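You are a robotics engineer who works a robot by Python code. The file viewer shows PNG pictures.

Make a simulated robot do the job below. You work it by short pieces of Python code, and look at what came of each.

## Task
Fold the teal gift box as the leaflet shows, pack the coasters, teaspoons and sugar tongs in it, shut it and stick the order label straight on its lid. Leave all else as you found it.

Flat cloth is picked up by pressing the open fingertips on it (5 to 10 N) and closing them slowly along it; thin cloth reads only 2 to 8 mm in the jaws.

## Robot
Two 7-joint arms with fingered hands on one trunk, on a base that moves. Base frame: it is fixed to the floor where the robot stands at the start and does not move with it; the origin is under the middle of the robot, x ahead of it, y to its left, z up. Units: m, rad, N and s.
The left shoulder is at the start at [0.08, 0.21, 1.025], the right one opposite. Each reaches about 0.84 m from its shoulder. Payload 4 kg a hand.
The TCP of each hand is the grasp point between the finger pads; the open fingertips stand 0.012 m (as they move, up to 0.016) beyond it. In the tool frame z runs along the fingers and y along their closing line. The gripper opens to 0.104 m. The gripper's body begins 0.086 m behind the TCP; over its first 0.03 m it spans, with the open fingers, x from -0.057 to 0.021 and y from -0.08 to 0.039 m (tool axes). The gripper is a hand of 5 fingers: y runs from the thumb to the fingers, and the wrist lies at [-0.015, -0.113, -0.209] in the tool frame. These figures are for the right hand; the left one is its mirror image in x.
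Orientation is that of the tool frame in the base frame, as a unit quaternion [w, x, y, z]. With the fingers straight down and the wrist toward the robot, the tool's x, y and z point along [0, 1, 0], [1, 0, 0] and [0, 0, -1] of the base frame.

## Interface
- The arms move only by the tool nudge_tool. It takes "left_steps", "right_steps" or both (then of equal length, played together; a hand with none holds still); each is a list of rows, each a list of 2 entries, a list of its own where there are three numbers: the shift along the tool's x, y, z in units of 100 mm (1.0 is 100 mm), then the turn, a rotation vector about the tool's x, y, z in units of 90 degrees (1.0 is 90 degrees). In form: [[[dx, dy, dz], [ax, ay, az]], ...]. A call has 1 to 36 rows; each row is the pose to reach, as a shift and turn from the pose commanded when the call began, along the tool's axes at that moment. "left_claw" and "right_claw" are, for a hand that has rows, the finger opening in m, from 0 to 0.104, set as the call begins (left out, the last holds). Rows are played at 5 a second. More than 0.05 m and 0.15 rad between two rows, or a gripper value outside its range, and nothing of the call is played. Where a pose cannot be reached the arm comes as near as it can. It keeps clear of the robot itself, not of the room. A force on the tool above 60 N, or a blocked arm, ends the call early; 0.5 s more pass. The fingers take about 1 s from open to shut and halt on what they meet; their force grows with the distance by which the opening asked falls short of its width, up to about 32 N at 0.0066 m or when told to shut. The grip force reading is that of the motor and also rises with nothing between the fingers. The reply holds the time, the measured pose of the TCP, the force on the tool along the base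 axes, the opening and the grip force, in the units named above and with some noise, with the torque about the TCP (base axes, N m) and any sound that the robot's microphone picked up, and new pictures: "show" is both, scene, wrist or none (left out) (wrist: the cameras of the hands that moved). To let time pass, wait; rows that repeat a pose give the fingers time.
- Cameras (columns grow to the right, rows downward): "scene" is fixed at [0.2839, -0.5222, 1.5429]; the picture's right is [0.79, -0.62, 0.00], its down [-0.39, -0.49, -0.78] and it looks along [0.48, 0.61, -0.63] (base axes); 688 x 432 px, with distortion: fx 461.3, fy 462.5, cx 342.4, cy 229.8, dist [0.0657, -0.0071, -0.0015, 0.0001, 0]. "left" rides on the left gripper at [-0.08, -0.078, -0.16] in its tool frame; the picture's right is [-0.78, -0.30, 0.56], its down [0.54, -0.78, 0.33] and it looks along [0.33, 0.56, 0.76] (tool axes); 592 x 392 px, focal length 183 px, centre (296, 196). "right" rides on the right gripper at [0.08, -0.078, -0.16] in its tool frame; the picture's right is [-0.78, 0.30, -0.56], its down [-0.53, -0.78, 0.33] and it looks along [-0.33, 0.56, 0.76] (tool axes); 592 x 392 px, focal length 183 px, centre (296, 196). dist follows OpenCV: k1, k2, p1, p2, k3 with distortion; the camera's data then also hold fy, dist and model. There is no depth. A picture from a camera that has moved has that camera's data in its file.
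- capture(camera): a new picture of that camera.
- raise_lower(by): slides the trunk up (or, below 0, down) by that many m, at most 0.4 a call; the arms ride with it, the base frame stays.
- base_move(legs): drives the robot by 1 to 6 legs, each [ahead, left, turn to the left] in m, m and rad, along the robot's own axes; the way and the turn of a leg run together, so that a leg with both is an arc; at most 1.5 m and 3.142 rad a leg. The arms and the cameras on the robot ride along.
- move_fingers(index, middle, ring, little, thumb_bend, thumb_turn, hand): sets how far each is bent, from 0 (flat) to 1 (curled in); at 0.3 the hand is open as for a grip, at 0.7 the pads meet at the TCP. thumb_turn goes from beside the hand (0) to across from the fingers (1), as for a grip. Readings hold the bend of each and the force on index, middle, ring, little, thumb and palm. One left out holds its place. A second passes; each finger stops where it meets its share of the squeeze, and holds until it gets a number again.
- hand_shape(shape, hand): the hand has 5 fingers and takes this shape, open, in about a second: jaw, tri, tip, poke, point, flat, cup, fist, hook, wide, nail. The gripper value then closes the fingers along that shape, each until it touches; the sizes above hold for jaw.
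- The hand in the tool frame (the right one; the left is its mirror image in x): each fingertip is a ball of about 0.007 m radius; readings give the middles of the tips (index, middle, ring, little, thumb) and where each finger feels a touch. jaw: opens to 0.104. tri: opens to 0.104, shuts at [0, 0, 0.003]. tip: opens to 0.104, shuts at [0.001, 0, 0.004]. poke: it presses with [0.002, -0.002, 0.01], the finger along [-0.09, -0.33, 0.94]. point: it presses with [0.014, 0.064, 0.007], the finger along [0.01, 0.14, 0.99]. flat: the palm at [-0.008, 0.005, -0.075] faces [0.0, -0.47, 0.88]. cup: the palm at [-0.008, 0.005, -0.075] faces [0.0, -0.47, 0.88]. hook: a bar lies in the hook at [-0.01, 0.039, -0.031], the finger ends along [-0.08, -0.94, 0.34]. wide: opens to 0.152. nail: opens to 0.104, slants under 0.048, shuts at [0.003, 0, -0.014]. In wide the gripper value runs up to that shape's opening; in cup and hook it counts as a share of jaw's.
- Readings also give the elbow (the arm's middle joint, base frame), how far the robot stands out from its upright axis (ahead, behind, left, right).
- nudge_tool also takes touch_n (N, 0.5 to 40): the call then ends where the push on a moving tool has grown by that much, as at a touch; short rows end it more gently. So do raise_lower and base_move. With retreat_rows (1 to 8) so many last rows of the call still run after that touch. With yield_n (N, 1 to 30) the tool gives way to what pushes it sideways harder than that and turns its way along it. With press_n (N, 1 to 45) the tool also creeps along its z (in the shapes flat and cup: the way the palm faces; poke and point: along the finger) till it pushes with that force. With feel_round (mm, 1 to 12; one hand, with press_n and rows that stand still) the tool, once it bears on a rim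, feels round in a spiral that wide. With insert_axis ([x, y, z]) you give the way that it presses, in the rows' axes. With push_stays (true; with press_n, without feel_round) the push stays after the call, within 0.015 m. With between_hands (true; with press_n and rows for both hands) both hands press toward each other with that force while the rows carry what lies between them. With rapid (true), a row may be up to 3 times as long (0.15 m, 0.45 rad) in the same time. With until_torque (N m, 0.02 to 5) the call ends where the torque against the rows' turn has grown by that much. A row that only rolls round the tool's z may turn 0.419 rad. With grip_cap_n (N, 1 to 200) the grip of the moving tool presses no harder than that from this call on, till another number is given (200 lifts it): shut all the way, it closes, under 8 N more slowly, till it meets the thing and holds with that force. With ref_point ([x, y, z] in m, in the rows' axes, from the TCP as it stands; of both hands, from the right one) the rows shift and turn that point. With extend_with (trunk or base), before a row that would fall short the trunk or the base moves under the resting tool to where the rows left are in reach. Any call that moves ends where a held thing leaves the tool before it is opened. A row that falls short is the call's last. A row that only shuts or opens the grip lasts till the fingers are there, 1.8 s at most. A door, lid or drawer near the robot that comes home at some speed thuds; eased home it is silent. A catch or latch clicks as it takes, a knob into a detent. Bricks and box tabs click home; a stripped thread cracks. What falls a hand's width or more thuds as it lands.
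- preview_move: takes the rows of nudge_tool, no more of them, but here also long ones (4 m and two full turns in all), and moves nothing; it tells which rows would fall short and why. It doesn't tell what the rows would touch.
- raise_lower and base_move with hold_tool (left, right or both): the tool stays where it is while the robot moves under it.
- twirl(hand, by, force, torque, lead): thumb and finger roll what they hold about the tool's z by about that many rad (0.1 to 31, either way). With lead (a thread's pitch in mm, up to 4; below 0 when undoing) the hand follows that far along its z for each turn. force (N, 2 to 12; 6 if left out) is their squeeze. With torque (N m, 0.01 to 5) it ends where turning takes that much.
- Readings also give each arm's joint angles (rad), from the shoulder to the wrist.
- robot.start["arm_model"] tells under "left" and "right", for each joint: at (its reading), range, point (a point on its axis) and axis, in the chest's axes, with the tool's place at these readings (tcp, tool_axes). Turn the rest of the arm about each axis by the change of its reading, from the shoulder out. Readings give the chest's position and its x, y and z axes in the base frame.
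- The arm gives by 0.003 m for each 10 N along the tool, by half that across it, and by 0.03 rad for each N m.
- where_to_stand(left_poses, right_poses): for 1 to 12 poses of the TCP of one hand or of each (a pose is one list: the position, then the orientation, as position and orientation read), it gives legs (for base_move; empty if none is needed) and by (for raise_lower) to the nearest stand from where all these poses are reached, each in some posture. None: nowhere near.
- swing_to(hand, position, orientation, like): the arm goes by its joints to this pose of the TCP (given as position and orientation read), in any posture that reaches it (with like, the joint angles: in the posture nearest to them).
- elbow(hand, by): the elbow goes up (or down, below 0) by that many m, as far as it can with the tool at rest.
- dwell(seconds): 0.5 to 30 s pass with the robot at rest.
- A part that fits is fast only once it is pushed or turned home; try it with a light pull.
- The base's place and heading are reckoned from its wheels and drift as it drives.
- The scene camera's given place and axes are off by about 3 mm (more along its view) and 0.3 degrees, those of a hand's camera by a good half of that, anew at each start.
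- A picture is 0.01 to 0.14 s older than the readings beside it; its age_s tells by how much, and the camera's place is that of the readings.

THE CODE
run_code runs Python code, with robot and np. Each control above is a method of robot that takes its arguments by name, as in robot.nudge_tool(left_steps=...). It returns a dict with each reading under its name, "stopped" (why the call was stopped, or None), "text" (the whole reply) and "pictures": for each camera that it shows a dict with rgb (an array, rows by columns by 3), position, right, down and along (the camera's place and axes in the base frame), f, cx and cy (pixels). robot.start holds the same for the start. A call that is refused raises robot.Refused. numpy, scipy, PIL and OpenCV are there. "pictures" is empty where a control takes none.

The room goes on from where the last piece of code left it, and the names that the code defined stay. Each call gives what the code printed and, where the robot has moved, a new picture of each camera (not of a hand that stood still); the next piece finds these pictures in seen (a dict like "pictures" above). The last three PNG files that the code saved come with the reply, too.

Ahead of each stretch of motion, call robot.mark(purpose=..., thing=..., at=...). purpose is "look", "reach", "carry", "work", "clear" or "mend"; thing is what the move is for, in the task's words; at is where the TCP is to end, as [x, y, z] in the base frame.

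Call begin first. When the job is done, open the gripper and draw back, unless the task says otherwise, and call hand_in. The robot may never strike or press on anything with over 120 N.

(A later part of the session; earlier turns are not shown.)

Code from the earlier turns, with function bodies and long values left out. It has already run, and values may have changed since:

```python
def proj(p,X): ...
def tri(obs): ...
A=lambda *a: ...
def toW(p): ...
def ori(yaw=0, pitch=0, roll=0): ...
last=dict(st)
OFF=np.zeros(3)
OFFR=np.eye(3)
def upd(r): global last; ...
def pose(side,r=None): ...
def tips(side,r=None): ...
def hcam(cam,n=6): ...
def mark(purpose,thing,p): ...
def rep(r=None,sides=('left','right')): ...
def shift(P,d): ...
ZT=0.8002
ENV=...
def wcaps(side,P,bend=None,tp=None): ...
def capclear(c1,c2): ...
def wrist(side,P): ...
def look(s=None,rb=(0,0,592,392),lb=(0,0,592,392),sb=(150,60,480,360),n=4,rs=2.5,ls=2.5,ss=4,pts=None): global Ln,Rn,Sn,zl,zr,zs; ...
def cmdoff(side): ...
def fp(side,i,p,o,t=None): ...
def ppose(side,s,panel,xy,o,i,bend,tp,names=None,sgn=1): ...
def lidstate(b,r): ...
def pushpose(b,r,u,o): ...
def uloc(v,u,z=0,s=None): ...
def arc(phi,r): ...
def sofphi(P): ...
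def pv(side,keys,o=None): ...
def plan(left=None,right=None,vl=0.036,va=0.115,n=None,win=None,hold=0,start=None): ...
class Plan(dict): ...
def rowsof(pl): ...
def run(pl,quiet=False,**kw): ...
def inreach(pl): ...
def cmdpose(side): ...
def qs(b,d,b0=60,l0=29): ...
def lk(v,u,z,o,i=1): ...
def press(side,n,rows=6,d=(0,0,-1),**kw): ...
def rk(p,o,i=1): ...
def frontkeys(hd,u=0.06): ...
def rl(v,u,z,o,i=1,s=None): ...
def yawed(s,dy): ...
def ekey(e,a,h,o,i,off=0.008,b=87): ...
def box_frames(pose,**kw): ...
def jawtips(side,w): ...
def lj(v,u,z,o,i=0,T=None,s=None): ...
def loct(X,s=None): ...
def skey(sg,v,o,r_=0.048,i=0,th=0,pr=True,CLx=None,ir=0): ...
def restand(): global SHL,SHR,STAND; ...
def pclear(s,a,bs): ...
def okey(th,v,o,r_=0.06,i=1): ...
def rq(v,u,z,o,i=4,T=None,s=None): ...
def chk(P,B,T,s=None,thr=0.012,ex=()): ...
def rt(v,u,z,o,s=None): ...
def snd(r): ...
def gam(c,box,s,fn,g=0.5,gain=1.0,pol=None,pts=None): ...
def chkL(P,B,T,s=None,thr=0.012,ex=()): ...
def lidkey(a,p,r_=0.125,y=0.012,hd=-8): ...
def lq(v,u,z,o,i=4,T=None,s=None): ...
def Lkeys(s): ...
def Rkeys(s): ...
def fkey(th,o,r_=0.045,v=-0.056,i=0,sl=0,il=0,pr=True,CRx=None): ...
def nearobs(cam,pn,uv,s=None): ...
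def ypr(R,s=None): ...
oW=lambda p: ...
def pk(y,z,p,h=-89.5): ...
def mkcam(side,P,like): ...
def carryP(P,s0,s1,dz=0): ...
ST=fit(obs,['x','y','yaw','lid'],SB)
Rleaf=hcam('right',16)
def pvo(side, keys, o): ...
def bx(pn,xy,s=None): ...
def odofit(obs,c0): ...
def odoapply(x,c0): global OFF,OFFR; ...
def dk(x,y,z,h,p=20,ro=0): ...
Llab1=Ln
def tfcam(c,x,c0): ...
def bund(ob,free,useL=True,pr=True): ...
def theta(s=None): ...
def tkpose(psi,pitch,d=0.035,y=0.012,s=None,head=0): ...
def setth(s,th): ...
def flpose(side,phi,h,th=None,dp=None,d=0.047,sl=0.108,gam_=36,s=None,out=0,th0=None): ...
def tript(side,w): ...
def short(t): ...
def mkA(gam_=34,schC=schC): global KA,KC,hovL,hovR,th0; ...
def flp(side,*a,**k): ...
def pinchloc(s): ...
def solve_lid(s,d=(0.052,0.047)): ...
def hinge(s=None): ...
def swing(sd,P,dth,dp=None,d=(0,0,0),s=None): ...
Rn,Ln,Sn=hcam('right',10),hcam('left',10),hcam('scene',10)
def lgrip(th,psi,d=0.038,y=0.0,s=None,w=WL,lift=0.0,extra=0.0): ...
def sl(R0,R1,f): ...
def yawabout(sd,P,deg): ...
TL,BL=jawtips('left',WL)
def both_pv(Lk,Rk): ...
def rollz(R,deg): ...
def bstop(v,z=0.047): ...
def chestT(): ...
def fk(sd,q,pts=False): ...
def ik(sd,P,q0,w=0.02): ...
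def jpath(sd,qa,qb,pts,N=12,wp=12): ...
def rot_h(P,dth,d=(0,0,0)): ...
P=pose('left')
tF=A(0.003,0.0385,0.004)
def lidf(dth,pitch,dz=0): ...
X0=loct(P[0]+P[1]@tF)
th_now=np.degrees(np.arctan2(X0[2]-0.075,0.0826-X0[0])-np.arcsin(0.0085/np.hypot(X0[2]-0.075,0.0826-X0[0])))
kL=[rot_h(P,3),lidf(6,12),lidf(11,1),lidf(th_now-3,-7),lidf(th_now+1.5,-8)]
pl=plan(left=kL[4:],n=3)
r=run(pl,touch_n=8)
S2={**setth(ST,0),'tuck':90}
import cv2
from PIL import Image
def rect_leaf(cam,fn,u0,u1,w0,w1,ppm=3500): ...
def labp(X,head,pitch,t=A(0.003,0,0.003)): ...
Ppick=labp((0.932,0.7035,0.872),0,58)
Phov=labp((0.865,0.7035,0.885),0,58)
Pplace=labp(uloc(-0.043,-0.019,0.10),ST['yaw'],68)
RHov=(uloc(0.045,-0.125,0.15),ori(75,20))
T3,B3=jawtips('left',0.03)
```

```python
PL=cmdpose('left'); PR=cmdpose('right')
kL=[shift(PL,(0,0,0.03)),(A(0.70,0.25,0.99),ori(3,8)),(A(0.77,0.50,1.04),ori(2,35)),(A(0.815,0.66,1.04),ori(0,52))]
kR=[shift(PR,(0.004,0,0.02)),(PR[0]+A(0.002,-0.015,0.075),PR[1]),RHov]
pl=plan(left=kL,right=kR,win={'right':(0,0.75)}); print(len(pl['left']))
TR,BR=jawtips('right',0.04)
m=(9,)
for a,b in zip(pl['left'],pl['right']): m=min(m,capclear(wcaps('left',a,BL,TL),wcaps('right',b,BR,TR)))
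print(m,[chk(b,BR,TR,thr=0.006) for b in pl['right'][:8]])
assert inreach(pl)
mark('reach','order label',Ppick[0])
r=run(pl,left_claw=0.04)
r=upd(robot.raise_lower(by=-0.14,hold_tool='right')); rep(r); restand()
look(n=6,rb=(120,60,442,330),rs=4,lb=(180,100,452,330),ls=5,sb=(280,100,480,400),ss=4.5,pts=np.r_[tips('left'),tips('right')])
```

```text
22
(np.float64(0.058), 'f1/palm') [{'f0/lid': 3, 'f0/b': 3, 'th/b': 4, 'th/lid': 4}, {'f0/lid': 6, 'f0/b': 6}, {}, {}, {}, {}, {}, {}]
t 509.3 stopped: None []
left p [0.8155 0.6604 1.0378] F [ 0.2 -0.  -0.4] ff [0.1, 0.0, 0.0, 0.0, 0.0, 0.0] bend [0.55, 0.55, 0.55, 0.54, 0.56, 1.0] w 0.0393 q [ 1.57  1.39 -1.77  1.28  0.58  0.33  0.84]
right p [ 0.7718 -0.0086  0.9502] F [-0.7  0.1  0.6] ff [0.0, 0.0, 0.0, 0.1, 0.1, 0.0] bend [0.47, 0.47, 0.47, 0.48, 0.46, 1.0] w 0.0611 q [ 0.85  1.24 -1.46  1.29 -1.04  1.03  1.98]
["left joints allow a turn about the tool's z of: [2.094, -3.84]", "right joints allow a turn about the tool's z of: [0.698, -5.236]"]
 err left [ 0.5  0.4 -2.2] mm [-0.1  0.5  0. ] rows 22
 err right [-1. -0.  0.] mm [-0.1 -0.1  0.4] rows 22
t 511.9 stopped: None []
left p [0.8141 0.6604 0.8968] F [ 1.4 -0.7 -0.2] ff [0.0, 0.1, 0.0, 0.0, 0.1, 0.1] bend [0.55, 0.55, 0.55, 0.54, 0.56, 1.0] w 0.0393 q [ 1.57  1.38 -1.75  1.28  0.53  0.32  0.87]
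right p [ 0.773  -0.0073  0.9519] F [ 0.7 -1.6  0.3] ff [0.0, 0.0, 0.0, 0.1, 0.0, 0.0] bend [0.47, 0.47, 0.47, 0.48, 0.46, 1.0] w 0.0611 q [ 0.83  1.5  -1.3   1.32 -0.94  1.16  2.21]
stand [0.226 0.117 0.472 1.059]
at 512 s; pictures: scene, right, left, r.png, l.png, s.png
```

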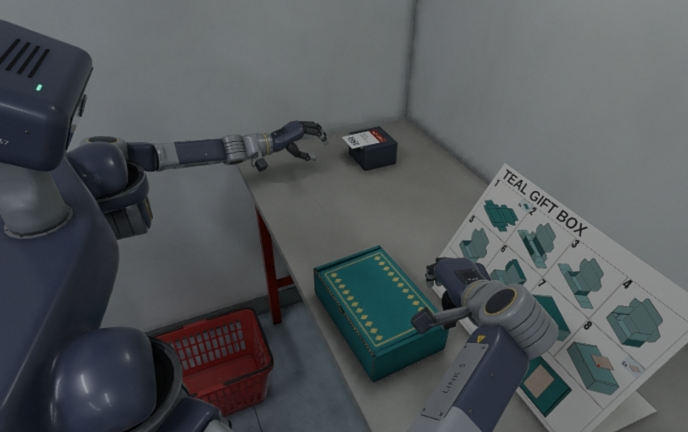

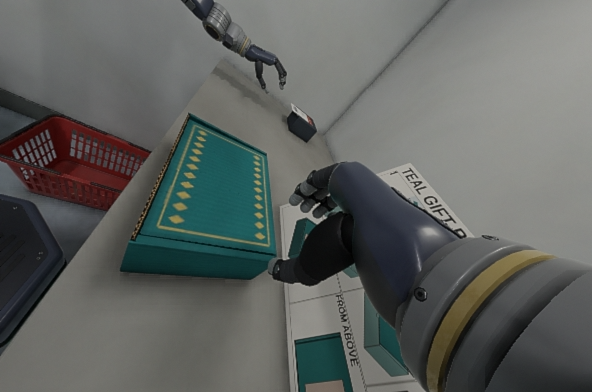

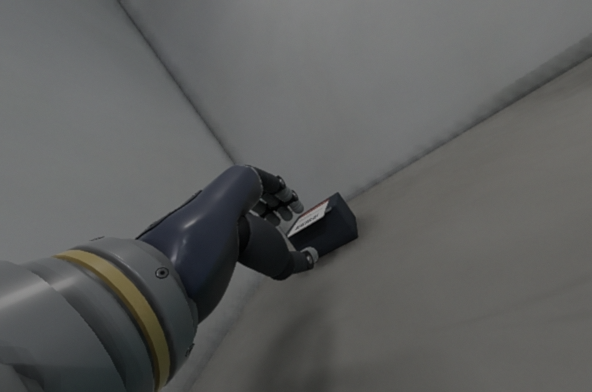

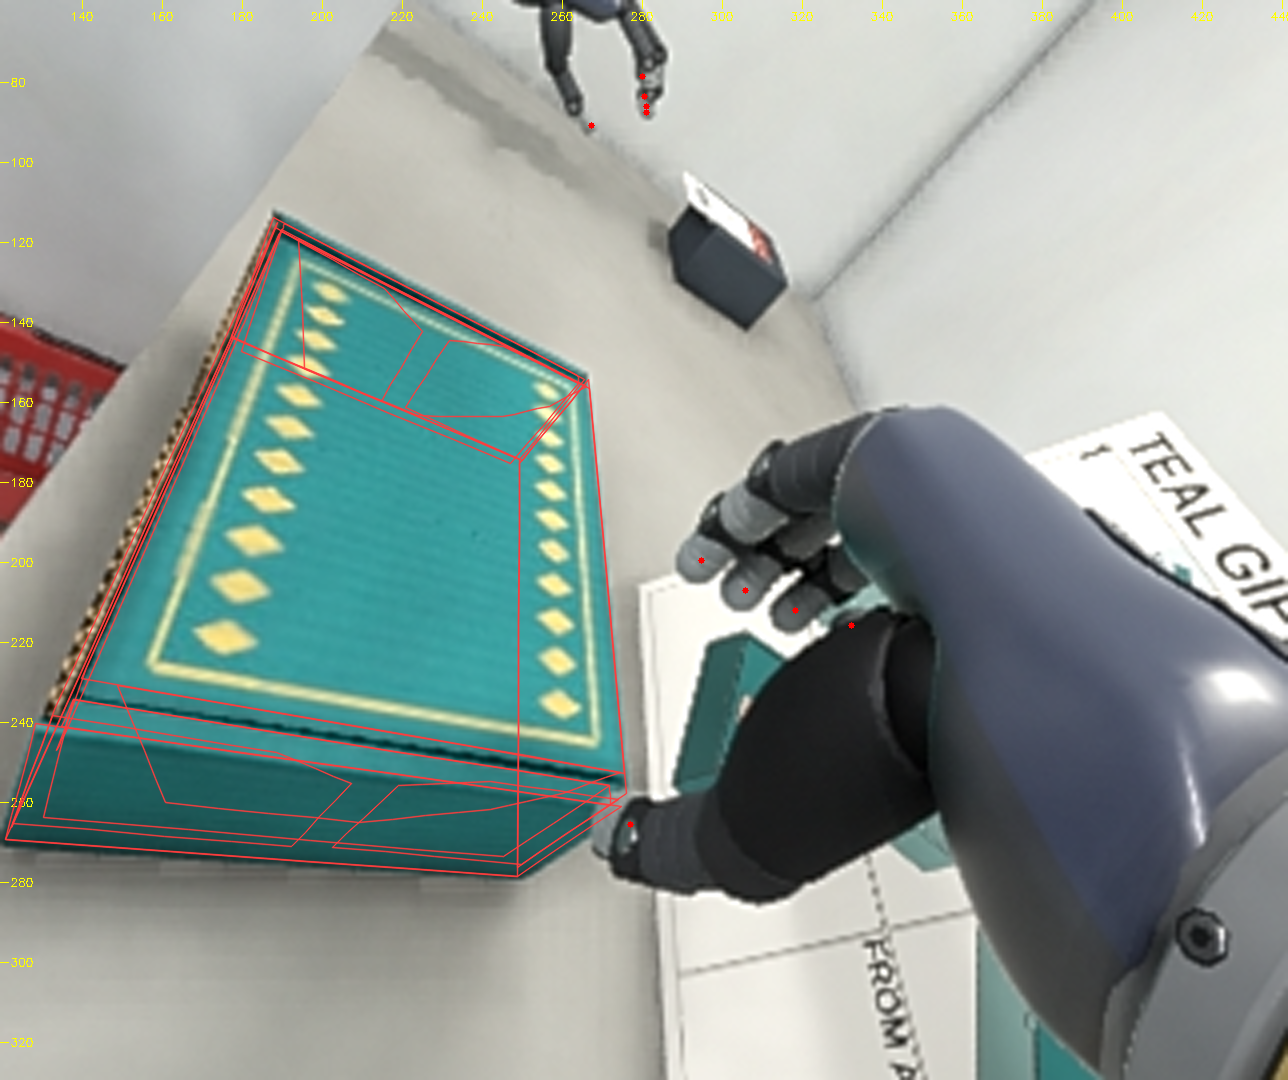

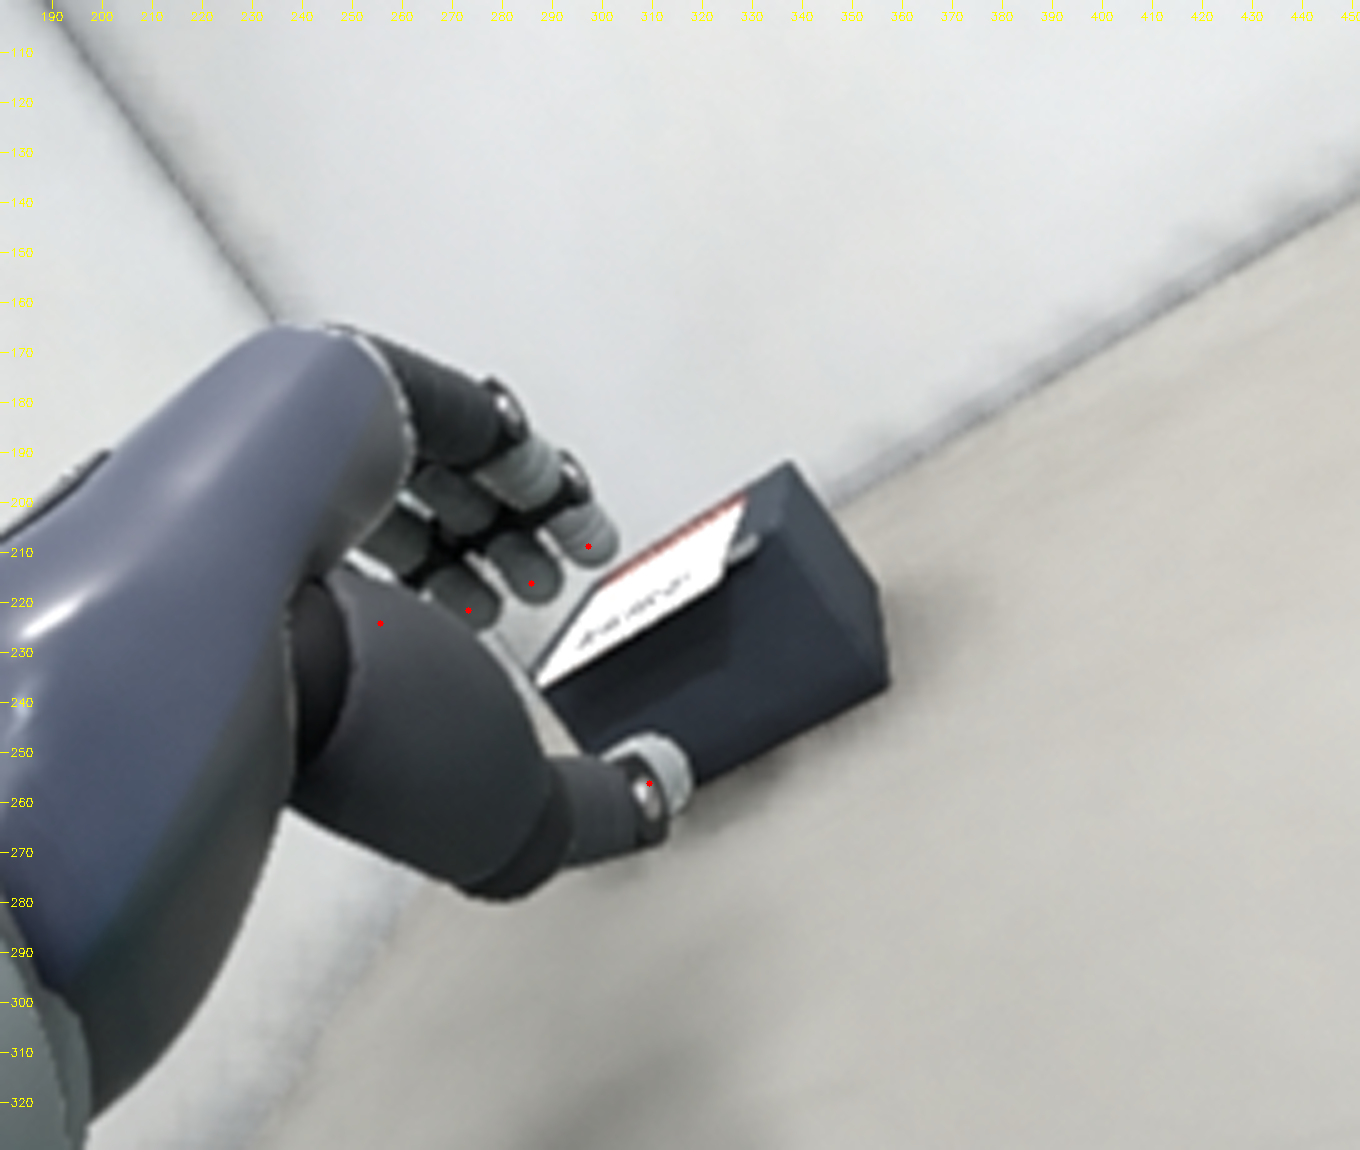

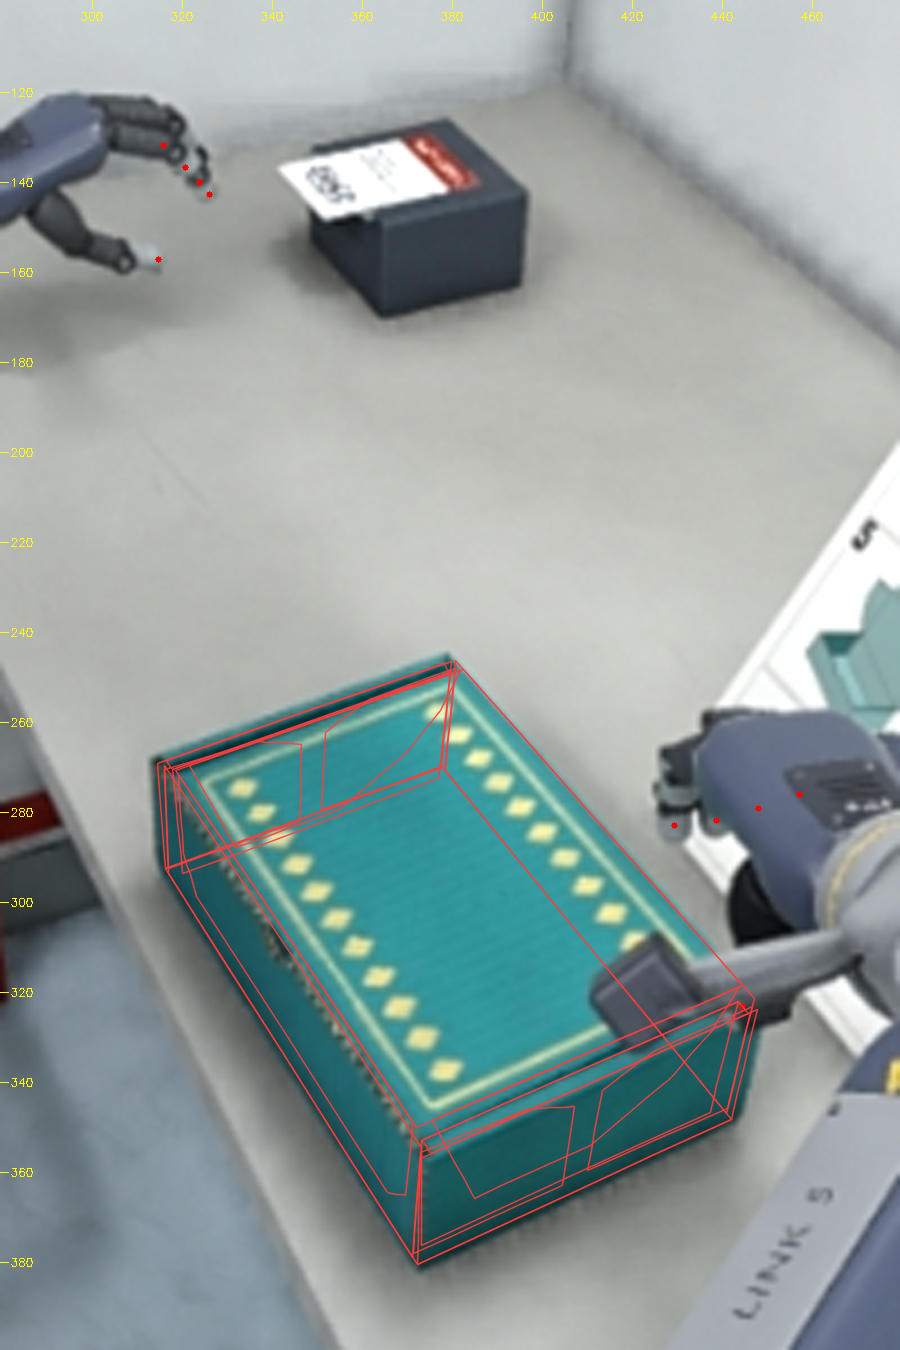

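```python
gam(Sn,(335,118,402,175),14,'s.png',g=0.8,gain=1.8)
gam(Ln,(275,185,365,250),12,'l.png',g=0.7,gain=1.8)
gam(Rn,(280,95,325,145),16,'r.png',g=0.8,gain=1.5)
```

```text
at 512 s; pictures: s.png, l.png, r.png
```

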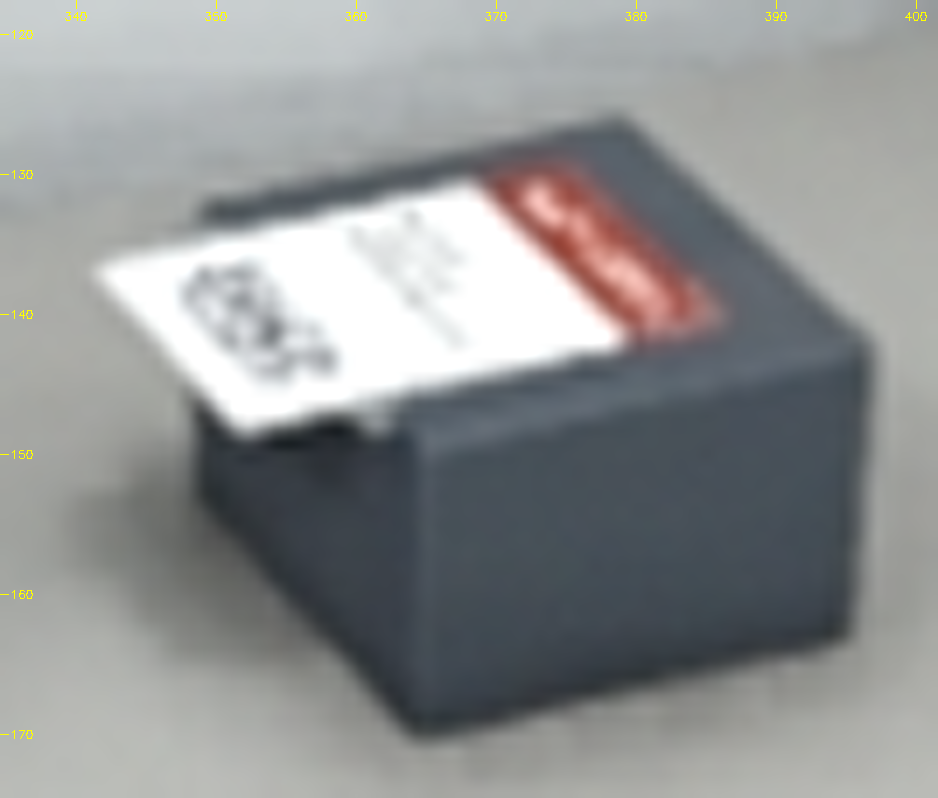

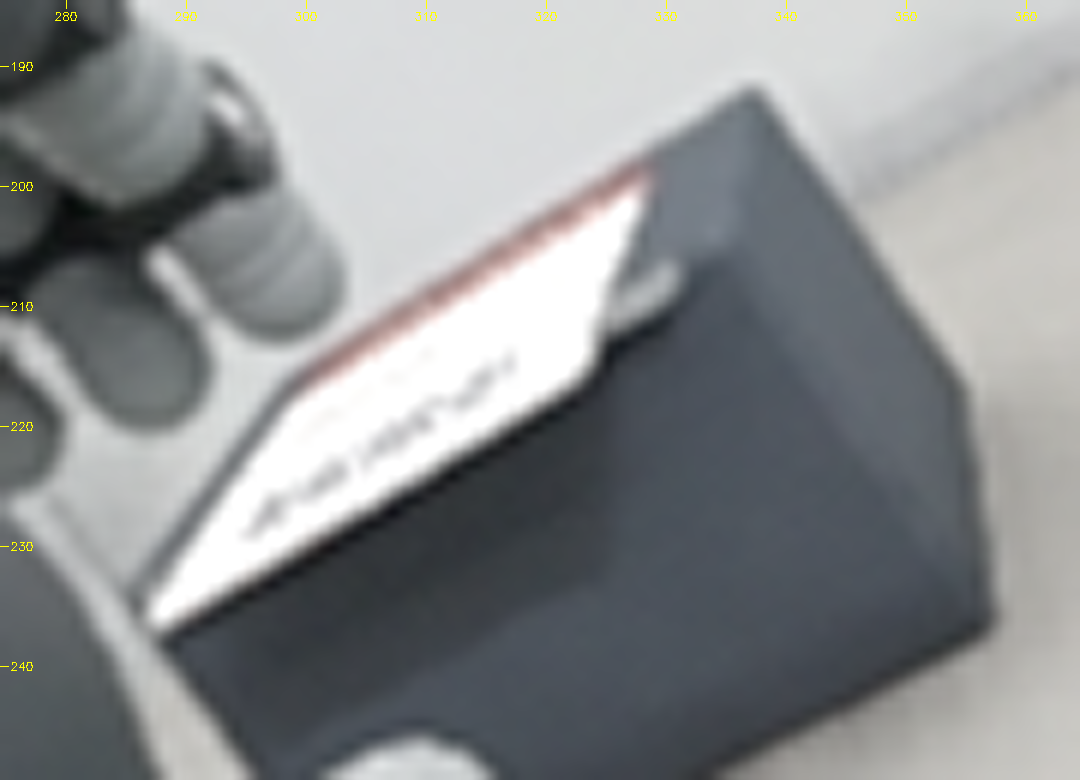

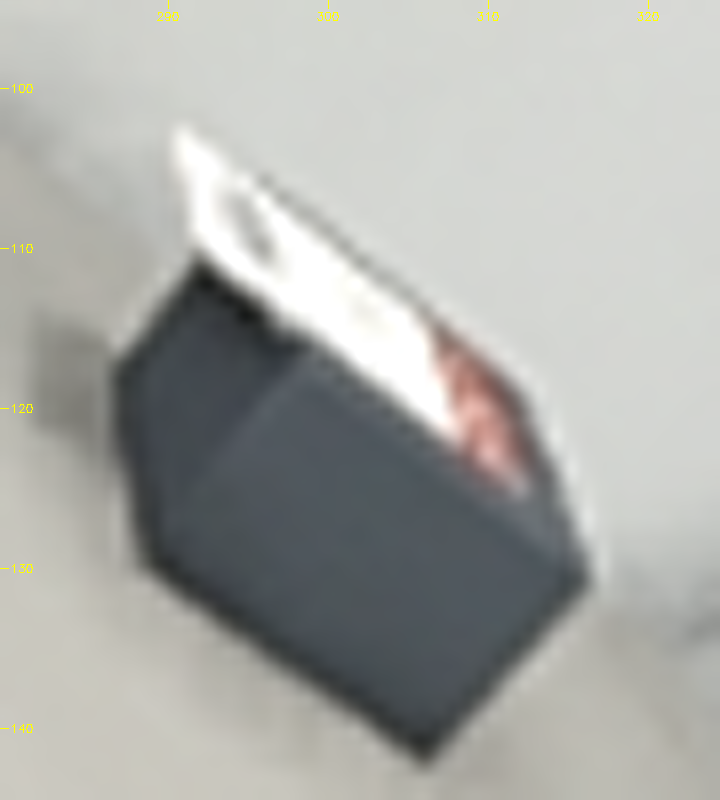

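```python
cs={'NL':[(Sn,(341,136.7)),(Ln,(286,238.3)),(Rn,(290.5,102))],'NR':[(Sn,(351.7,148.8)),(Ln,(323.7,216.3)),(Rn,(291.7,110))],'FR':[(Sn,(386.7,140.7)),(Ln,(329.5,197.3)),(Rn,(312.5,125.7))],'FL':[(Sn,(374.8,128.8)),(Ln,(298.5,215.8))],
'bar':[(Sn,(361.5,148.3)),(Ln,(330.5,207.5)),(Rn,(297,115))],'dFRb':[(Sn,(364.3,170.3)),(Ln,(357.3,236.5)),(Rn,(288.3,130))]}
LC={}
for k,o in cs.items():
    X,e=tri(o); LC[k]=X; print(k,np.round(X,4),e,np.round(tri(o[:2])[0],4))
for nm,h in(('0',0),):
    Ppick=labp((0.930,0.700,0.873),0,58)
    print(pv('left',[Ppick,shift(Ppick,(-0.04,0,0.06)),labp((0.72,0.4,0.97),3,62),shift(Pplace,(0,0,0.04)),Pplace]))
q=np.array(last['left_joint angles'])
for Pq in [Ppick,shift(Ppick,(-0.04,0,0.06)),labp((0.8,0.55,0.97),3,62),labp((0.72,0.4,0.97),3,62),labp((0.69,0.25,0.97),3,62),shift(Pplace,(0,0,0.04)),Pplace]:
    q,e1,e2=ik('left',Pq,q); print(np.round(q,2),round(e1,4),np.round(fk('left',q,True)[1][3],3))
print(OFFR@toW(last['left_elbow'])+OFF)
```

```text
NL [0.9173 0.7367 0.8757] [array([0.4, 0.4]), array([-1. , -0.5]), array([-0.2,  0. ])] [0.9164 0.7362 0.8756]
NR [0.9174 0.6591 0.8735] [array([0.3, 0.4]), array([-0.4, -0. ]), array([-0. , -0.2])] [0.9164 0.6587 0.8742]
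FR [1.0331 0.6573 0.8757] [array([0.5, 0.4]), array([-0.2,  0.1]), array([-0. , -0.4])] [1.0314 0.6569 0.8768]
FL [1.0335 0.7408 0.8778] [array([-0., -0.]), array([0.1, 0. ])] [1.0335 0.7408 0.8778]
bar [0.9443 0.6484 0.8741] [array([0.3, 0.6]), array([-0.4,  0.1]), array([ 0.1, -0.4])] [0.9432 0.648  0.8751]
dFRb [0.9518 0.6401 0.8035] [array([0.3, 0.1]), array([0.4, 0.7]), array([ 0.1, -0.4])] [0.9506 0.6396 0.805 ]
every row is in reach
[ 1.06  1.29 -1.69  0.5   0.56  0.65  0.92] 0.0001 [0.433 0.585 0.978]
[ 1.29  1.4  -1.7   0.85  0.56  0.51  0.94] 0.0 [0.373 0.613 1.011]
[ 1.65  0.98 -1.42  1.76  0.26 -0.1   0.73] 0.0 [0.269 0.57  0.891]
[ 1.87  0.67 -1.77  2.3  -0.24 -0.47  0.86] 0.0001 [0.234 0.5   0.827]
[ 1.58  0.26 -2.16  2.38 -0.93 -0.89  0.85] 0.0 [0.29  0.412 0.773]
[ 1.43 -0.14 -2.42  1.94 -1.67 -0.97  1.17] 0.0 [0.289 0.3   0.76 ]
[ 1.41 -0.05 -2.43  1.86 -1.72 -1.03  1.34] 0.0 [0.294 0.326 0.759]
[0.2887 0.6219 1.0074]
at 512 s; pictures: scene
```

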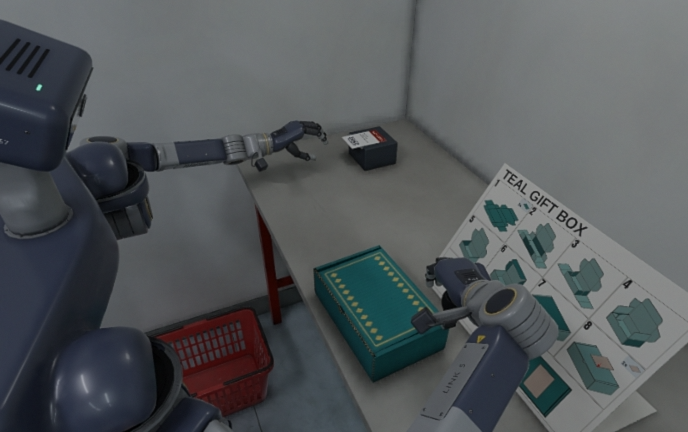

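```python
Ppick=labp((0.932,0.6985,0.8735),0,60,t=A(0,0,0.003))
kL=[shift(Ppick,(-0.06,-0.004,0.004)),shift(Ppick,(-0.025,0,0.001)),Ppick]
pl=plan(left=kL,n=9,start={'left':cmdpose('left')}); assert inreach(pl)
mark('reach','order label',Ppick[0])
r=run(pl,left_claw=0.034,grip_cap_n=12)
LP=np.array([LC['NL'],LC['NR'],LC['FR'],A(1.033,0.737,0.875)])
look(False,n=4,rb=(240,50,340,150),rs=8,lb=(230,150,400,300),ls=7,sb=(290,100,410,190),ss=9,pts=np.r_[tips('left'),LP])
```

```text
t 514.1 stopped: None []
left p [0.928  0.7001 0.8748] F [-0.  -0.3 -0.5] ff [0.1, 0.0, 0.0, 0.0, 0.1, 0.0] bend [0.57, 0.57, 0.57, 0.57, 0.57, 1.0] w 0.0347 q [ 1.08  1.25 -1.61  0.52  0.52  0.64  0.87]
["left joints allow a turn about the tool's z of: [0.349, -0.524]"]
 err left [-1.4  1.6 -0.2] mm [0.2 0.6 0.9] rows 9
at 514 s; pictures: scene, left, r.png, l.png, s.png
```

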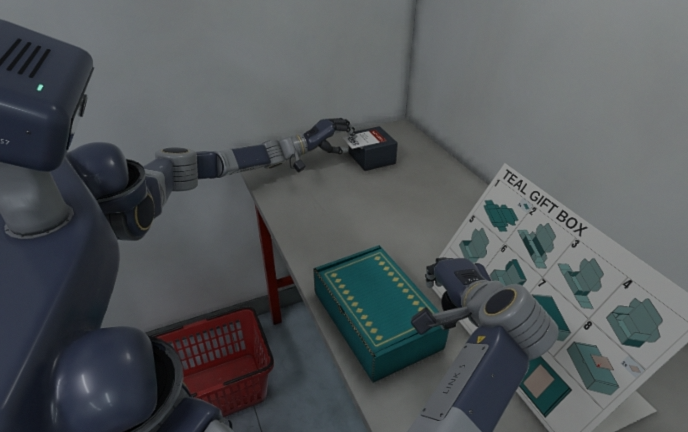

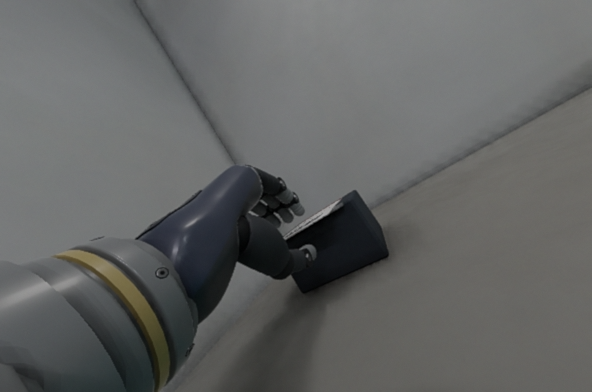

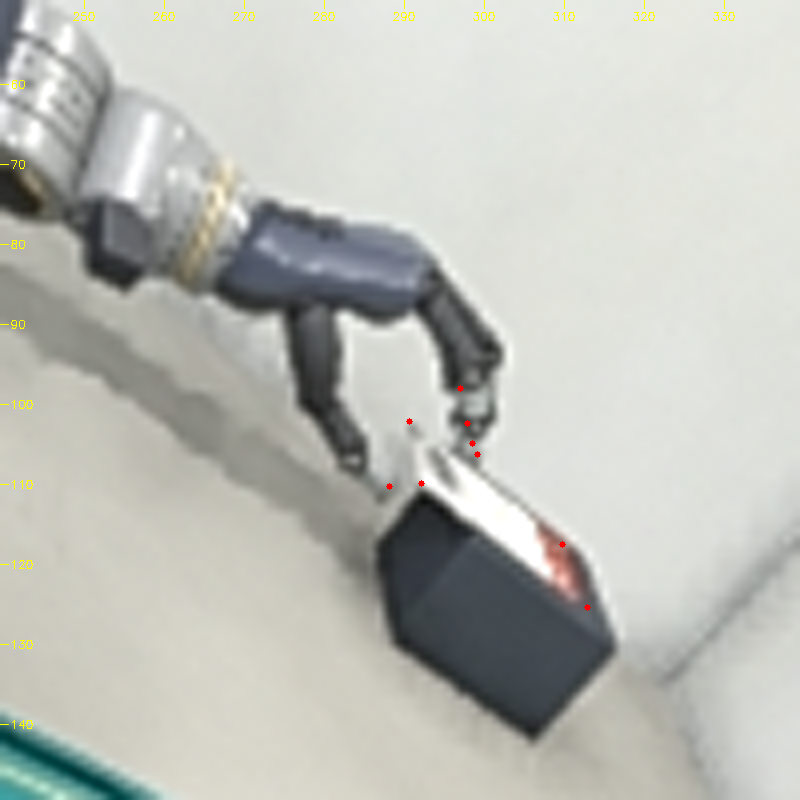

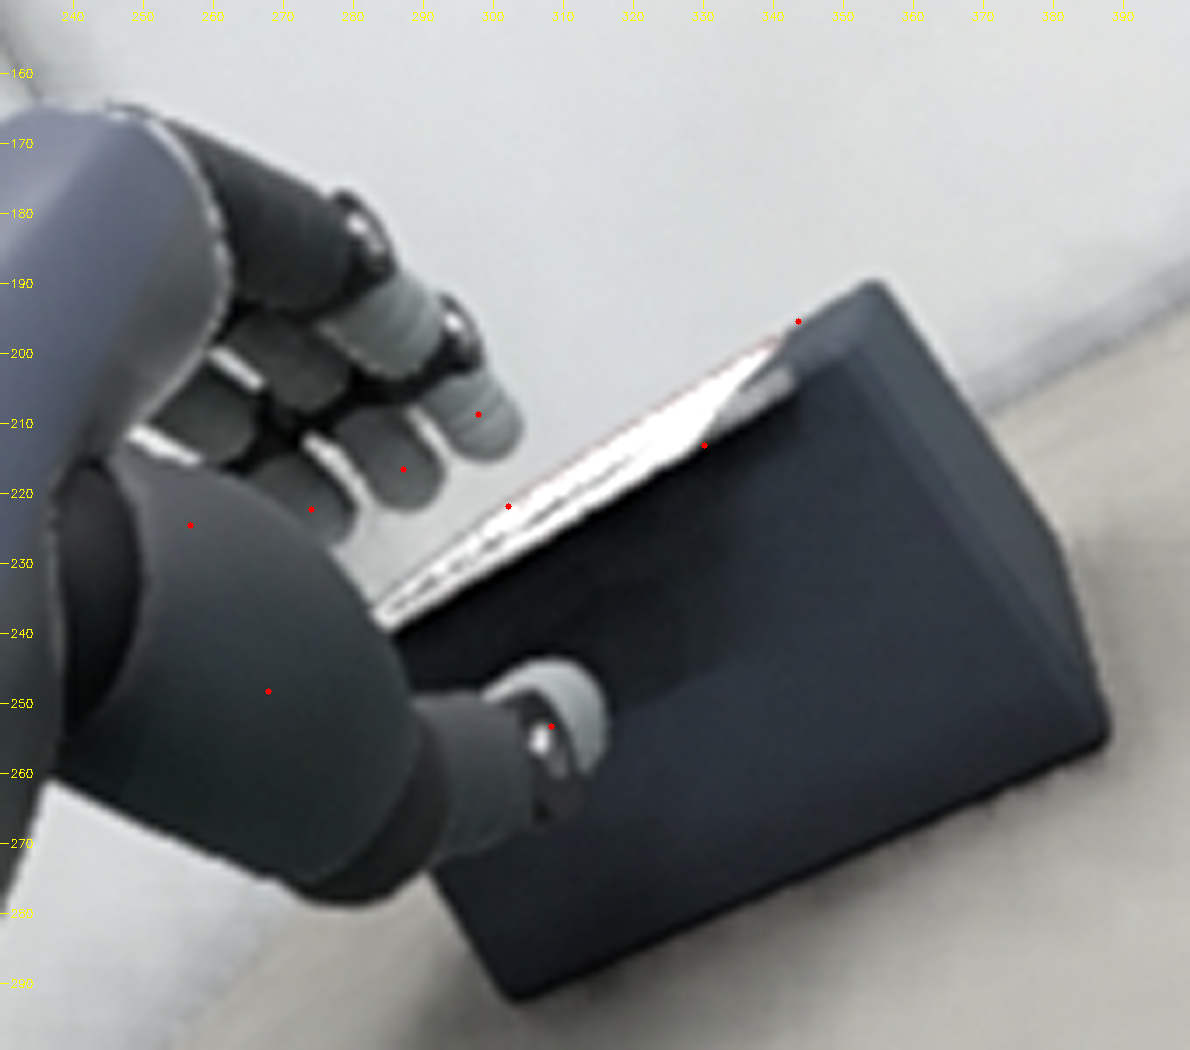

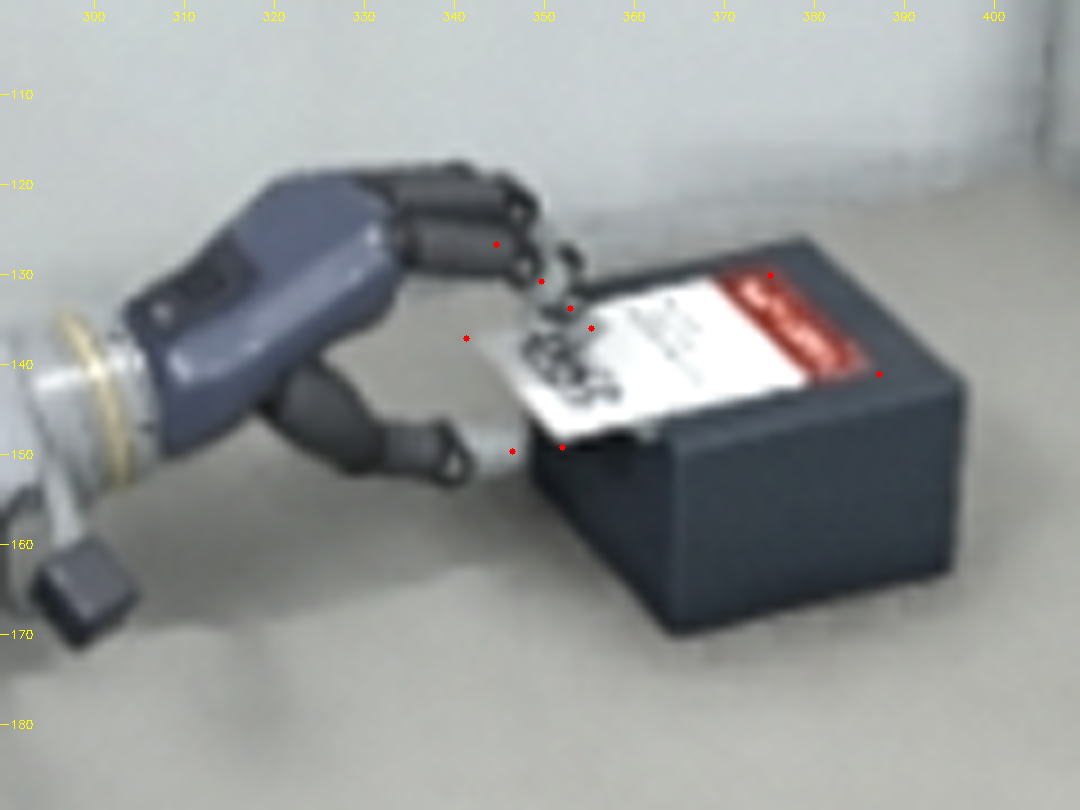

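```python
P=pose('left')
pl=plan(left=[shift(P,(0.0035,-0.001,0))],n=2,hold=4)
r=run(pl,left_claw=0.0,grip_cap_n=12); print(r['left_moment'],r.get('left_touch'),r['left_fingertips'])
look(False,n=4,rb=(240,50,340,150),rs=8,lb=(230,150,400,300),ls=7,sb=(290,100,410,190),ss=9,pts=np.r_[tips('left'),LP])
```

```text
t 515.8 stopped: None []
left p [0.9307 0.6997 0.8765] F [-1.1  0.   3.2] ff [2.5, 0.3, 0.5, 0.1, 1.4, 0.0] bend [0.68, 0.67, 0.7, 0.71, 0.7, 1.0] w 0.0006 q [ 1.06  1.26 -1.61  0.5   0.52  0.65  0.87]
["left joints allow a turn about the tool's z of: [0.349, -0.524]"]
 err left [-0.8  0.6  1.7] mm [ 0.1 -0.2 -0.1] rows 6
[0.0, -0.05, -0.01] [[-0.0062, 0.0038, 0.0071], None, [0.0274, 0.002, 0.0037], None, [0.0004, -0.0063, -0.0082]] [[-0.0059, 0.0092, 0.0035], [0.0107, 0.0099, 0.0045], [0.0275, 0.0066, 0.0004], [0.043, 0.0062, -0.0118], [-0.0005, -0.0089, 0.0031]]
at 516 s; pictures: scene, left, r.png, l.png, s.png
```

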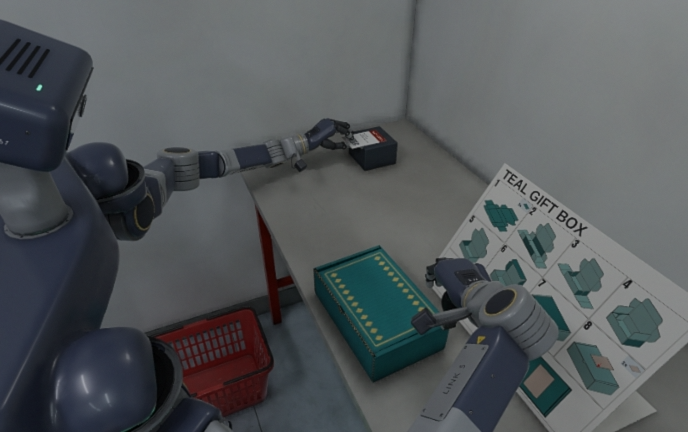

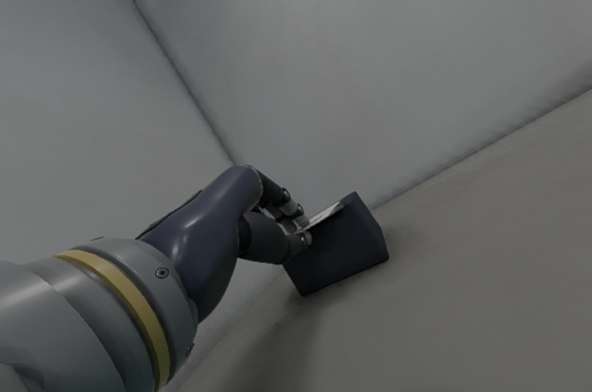

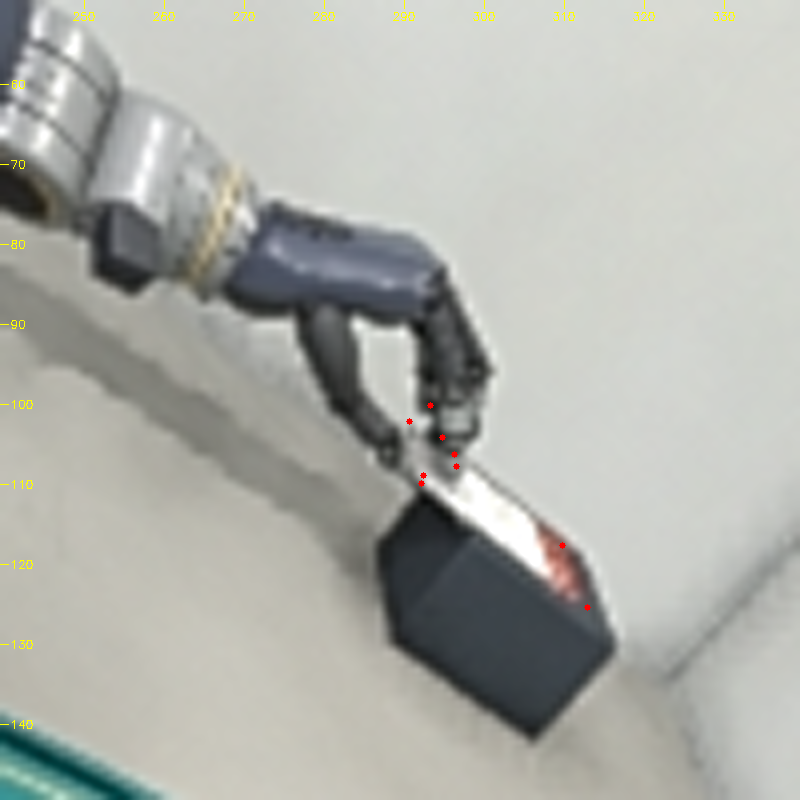

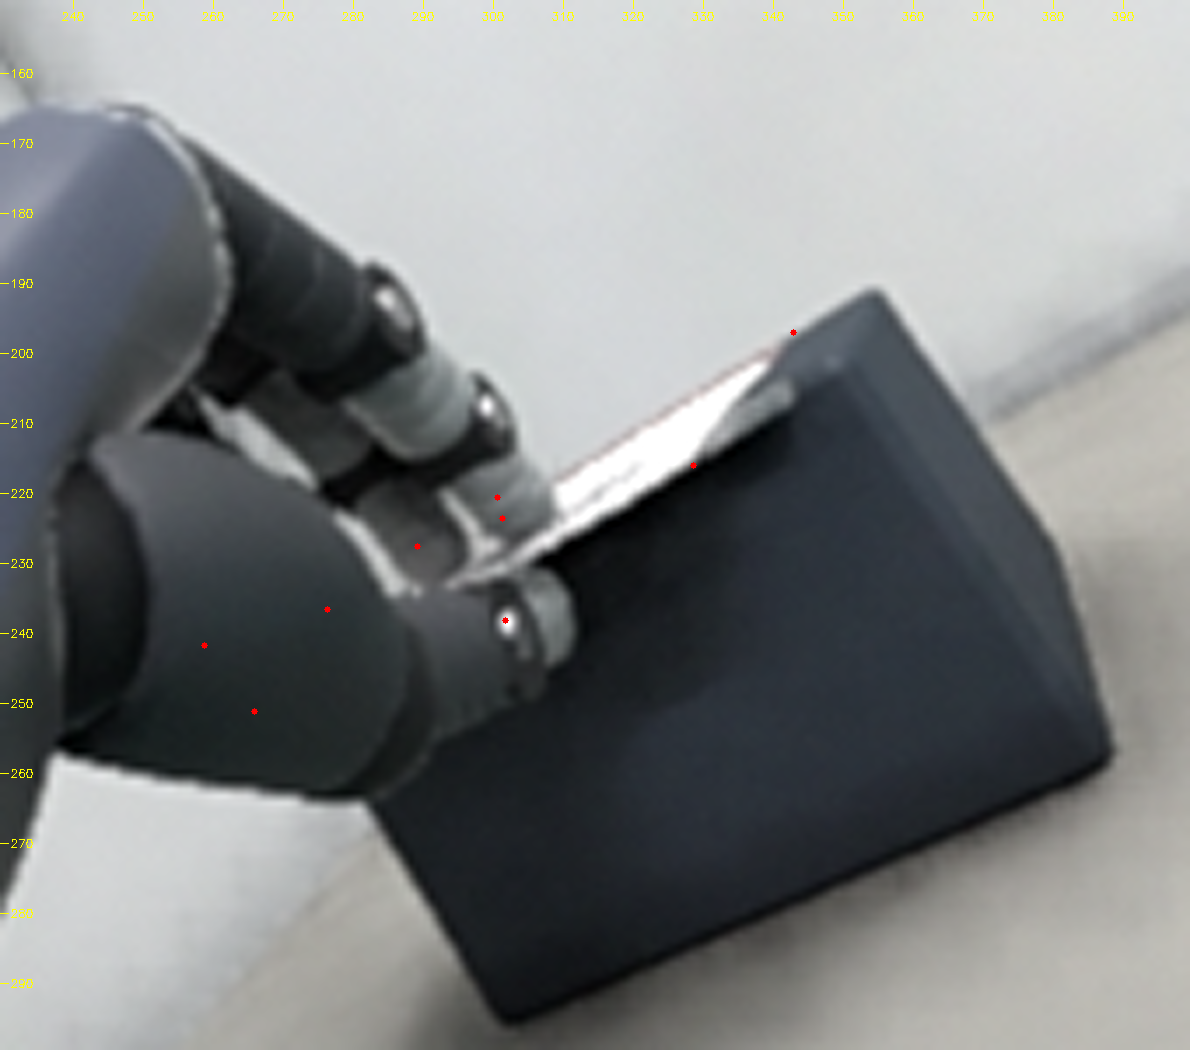

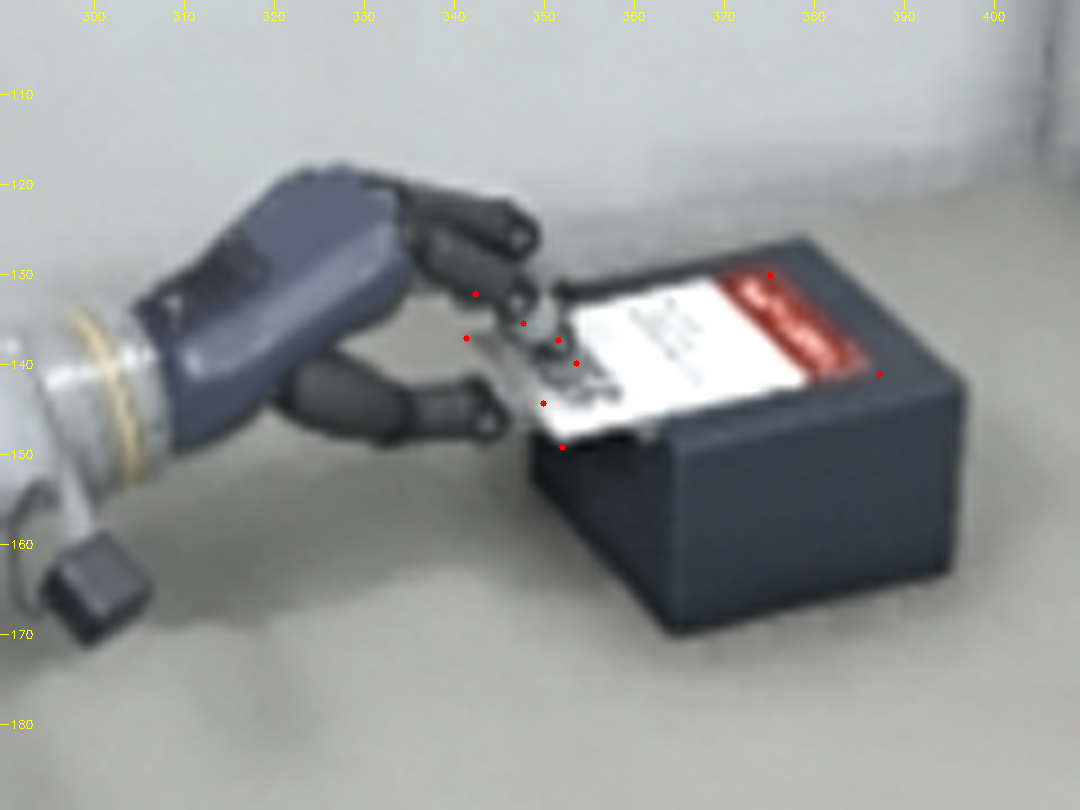

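```python
P=pose('left')
mark('work','order label',P[0]+A(0,0,0.05))
pl=plan(left=[shift(P,(0.0,0,0.007))],n=3,hold=1)
r=run(pl,touch_n=8); print(r['left_moment'],r.get('left_touch'),r['left_fingertips'],r['left_grip_force'])
look(False,n=4,rb=(240,50,340,150),rs=8,lb=(230,150,400,300),ls=7,sb=(290,100,410,190),ss=9,pts=np.r_[tips('left'),LP])
```

```text
t 516.7 stopped: None []
left p [0.9353 0.6994 0.8807] F [ 1.6 -0.2  0.6] ff [5.1, 2.0, 2.0, 0.0, 7.3, 0.0] bend [0.7, 0.7, 0.7, 0.71, 0.71, 1.0] w 0.0026 q [ 1.07  1.27 -1.61  0.52  0.52  0.63  0.88]
["left joints allow a turn about the tool's z of: [0.349, -0.524]"]
 err left [ 4.6 -0.3 -2.8] mm [-0.1  0.1  0.3] rows 4
[0.03, -0.08, 0.01] [[-0.006, 0.0018, 0.0046], [0.0108, 0.0019, 0.0043], [0.0268, 0.0015, 0.0022], None, [0.0, -0.0006, 0.0006]] [[-0.0057, 0.0065, 0.0028], [0.0104, 0.0086, 0.0034], [0.027, 0.0057, -0.0002], [0.043, 0.0062, -0.0118], [0.0001, -0.0041, 0.0005]] 11.8
at 517 s; pictures: scene, left, r.png, l.png, s.png
```

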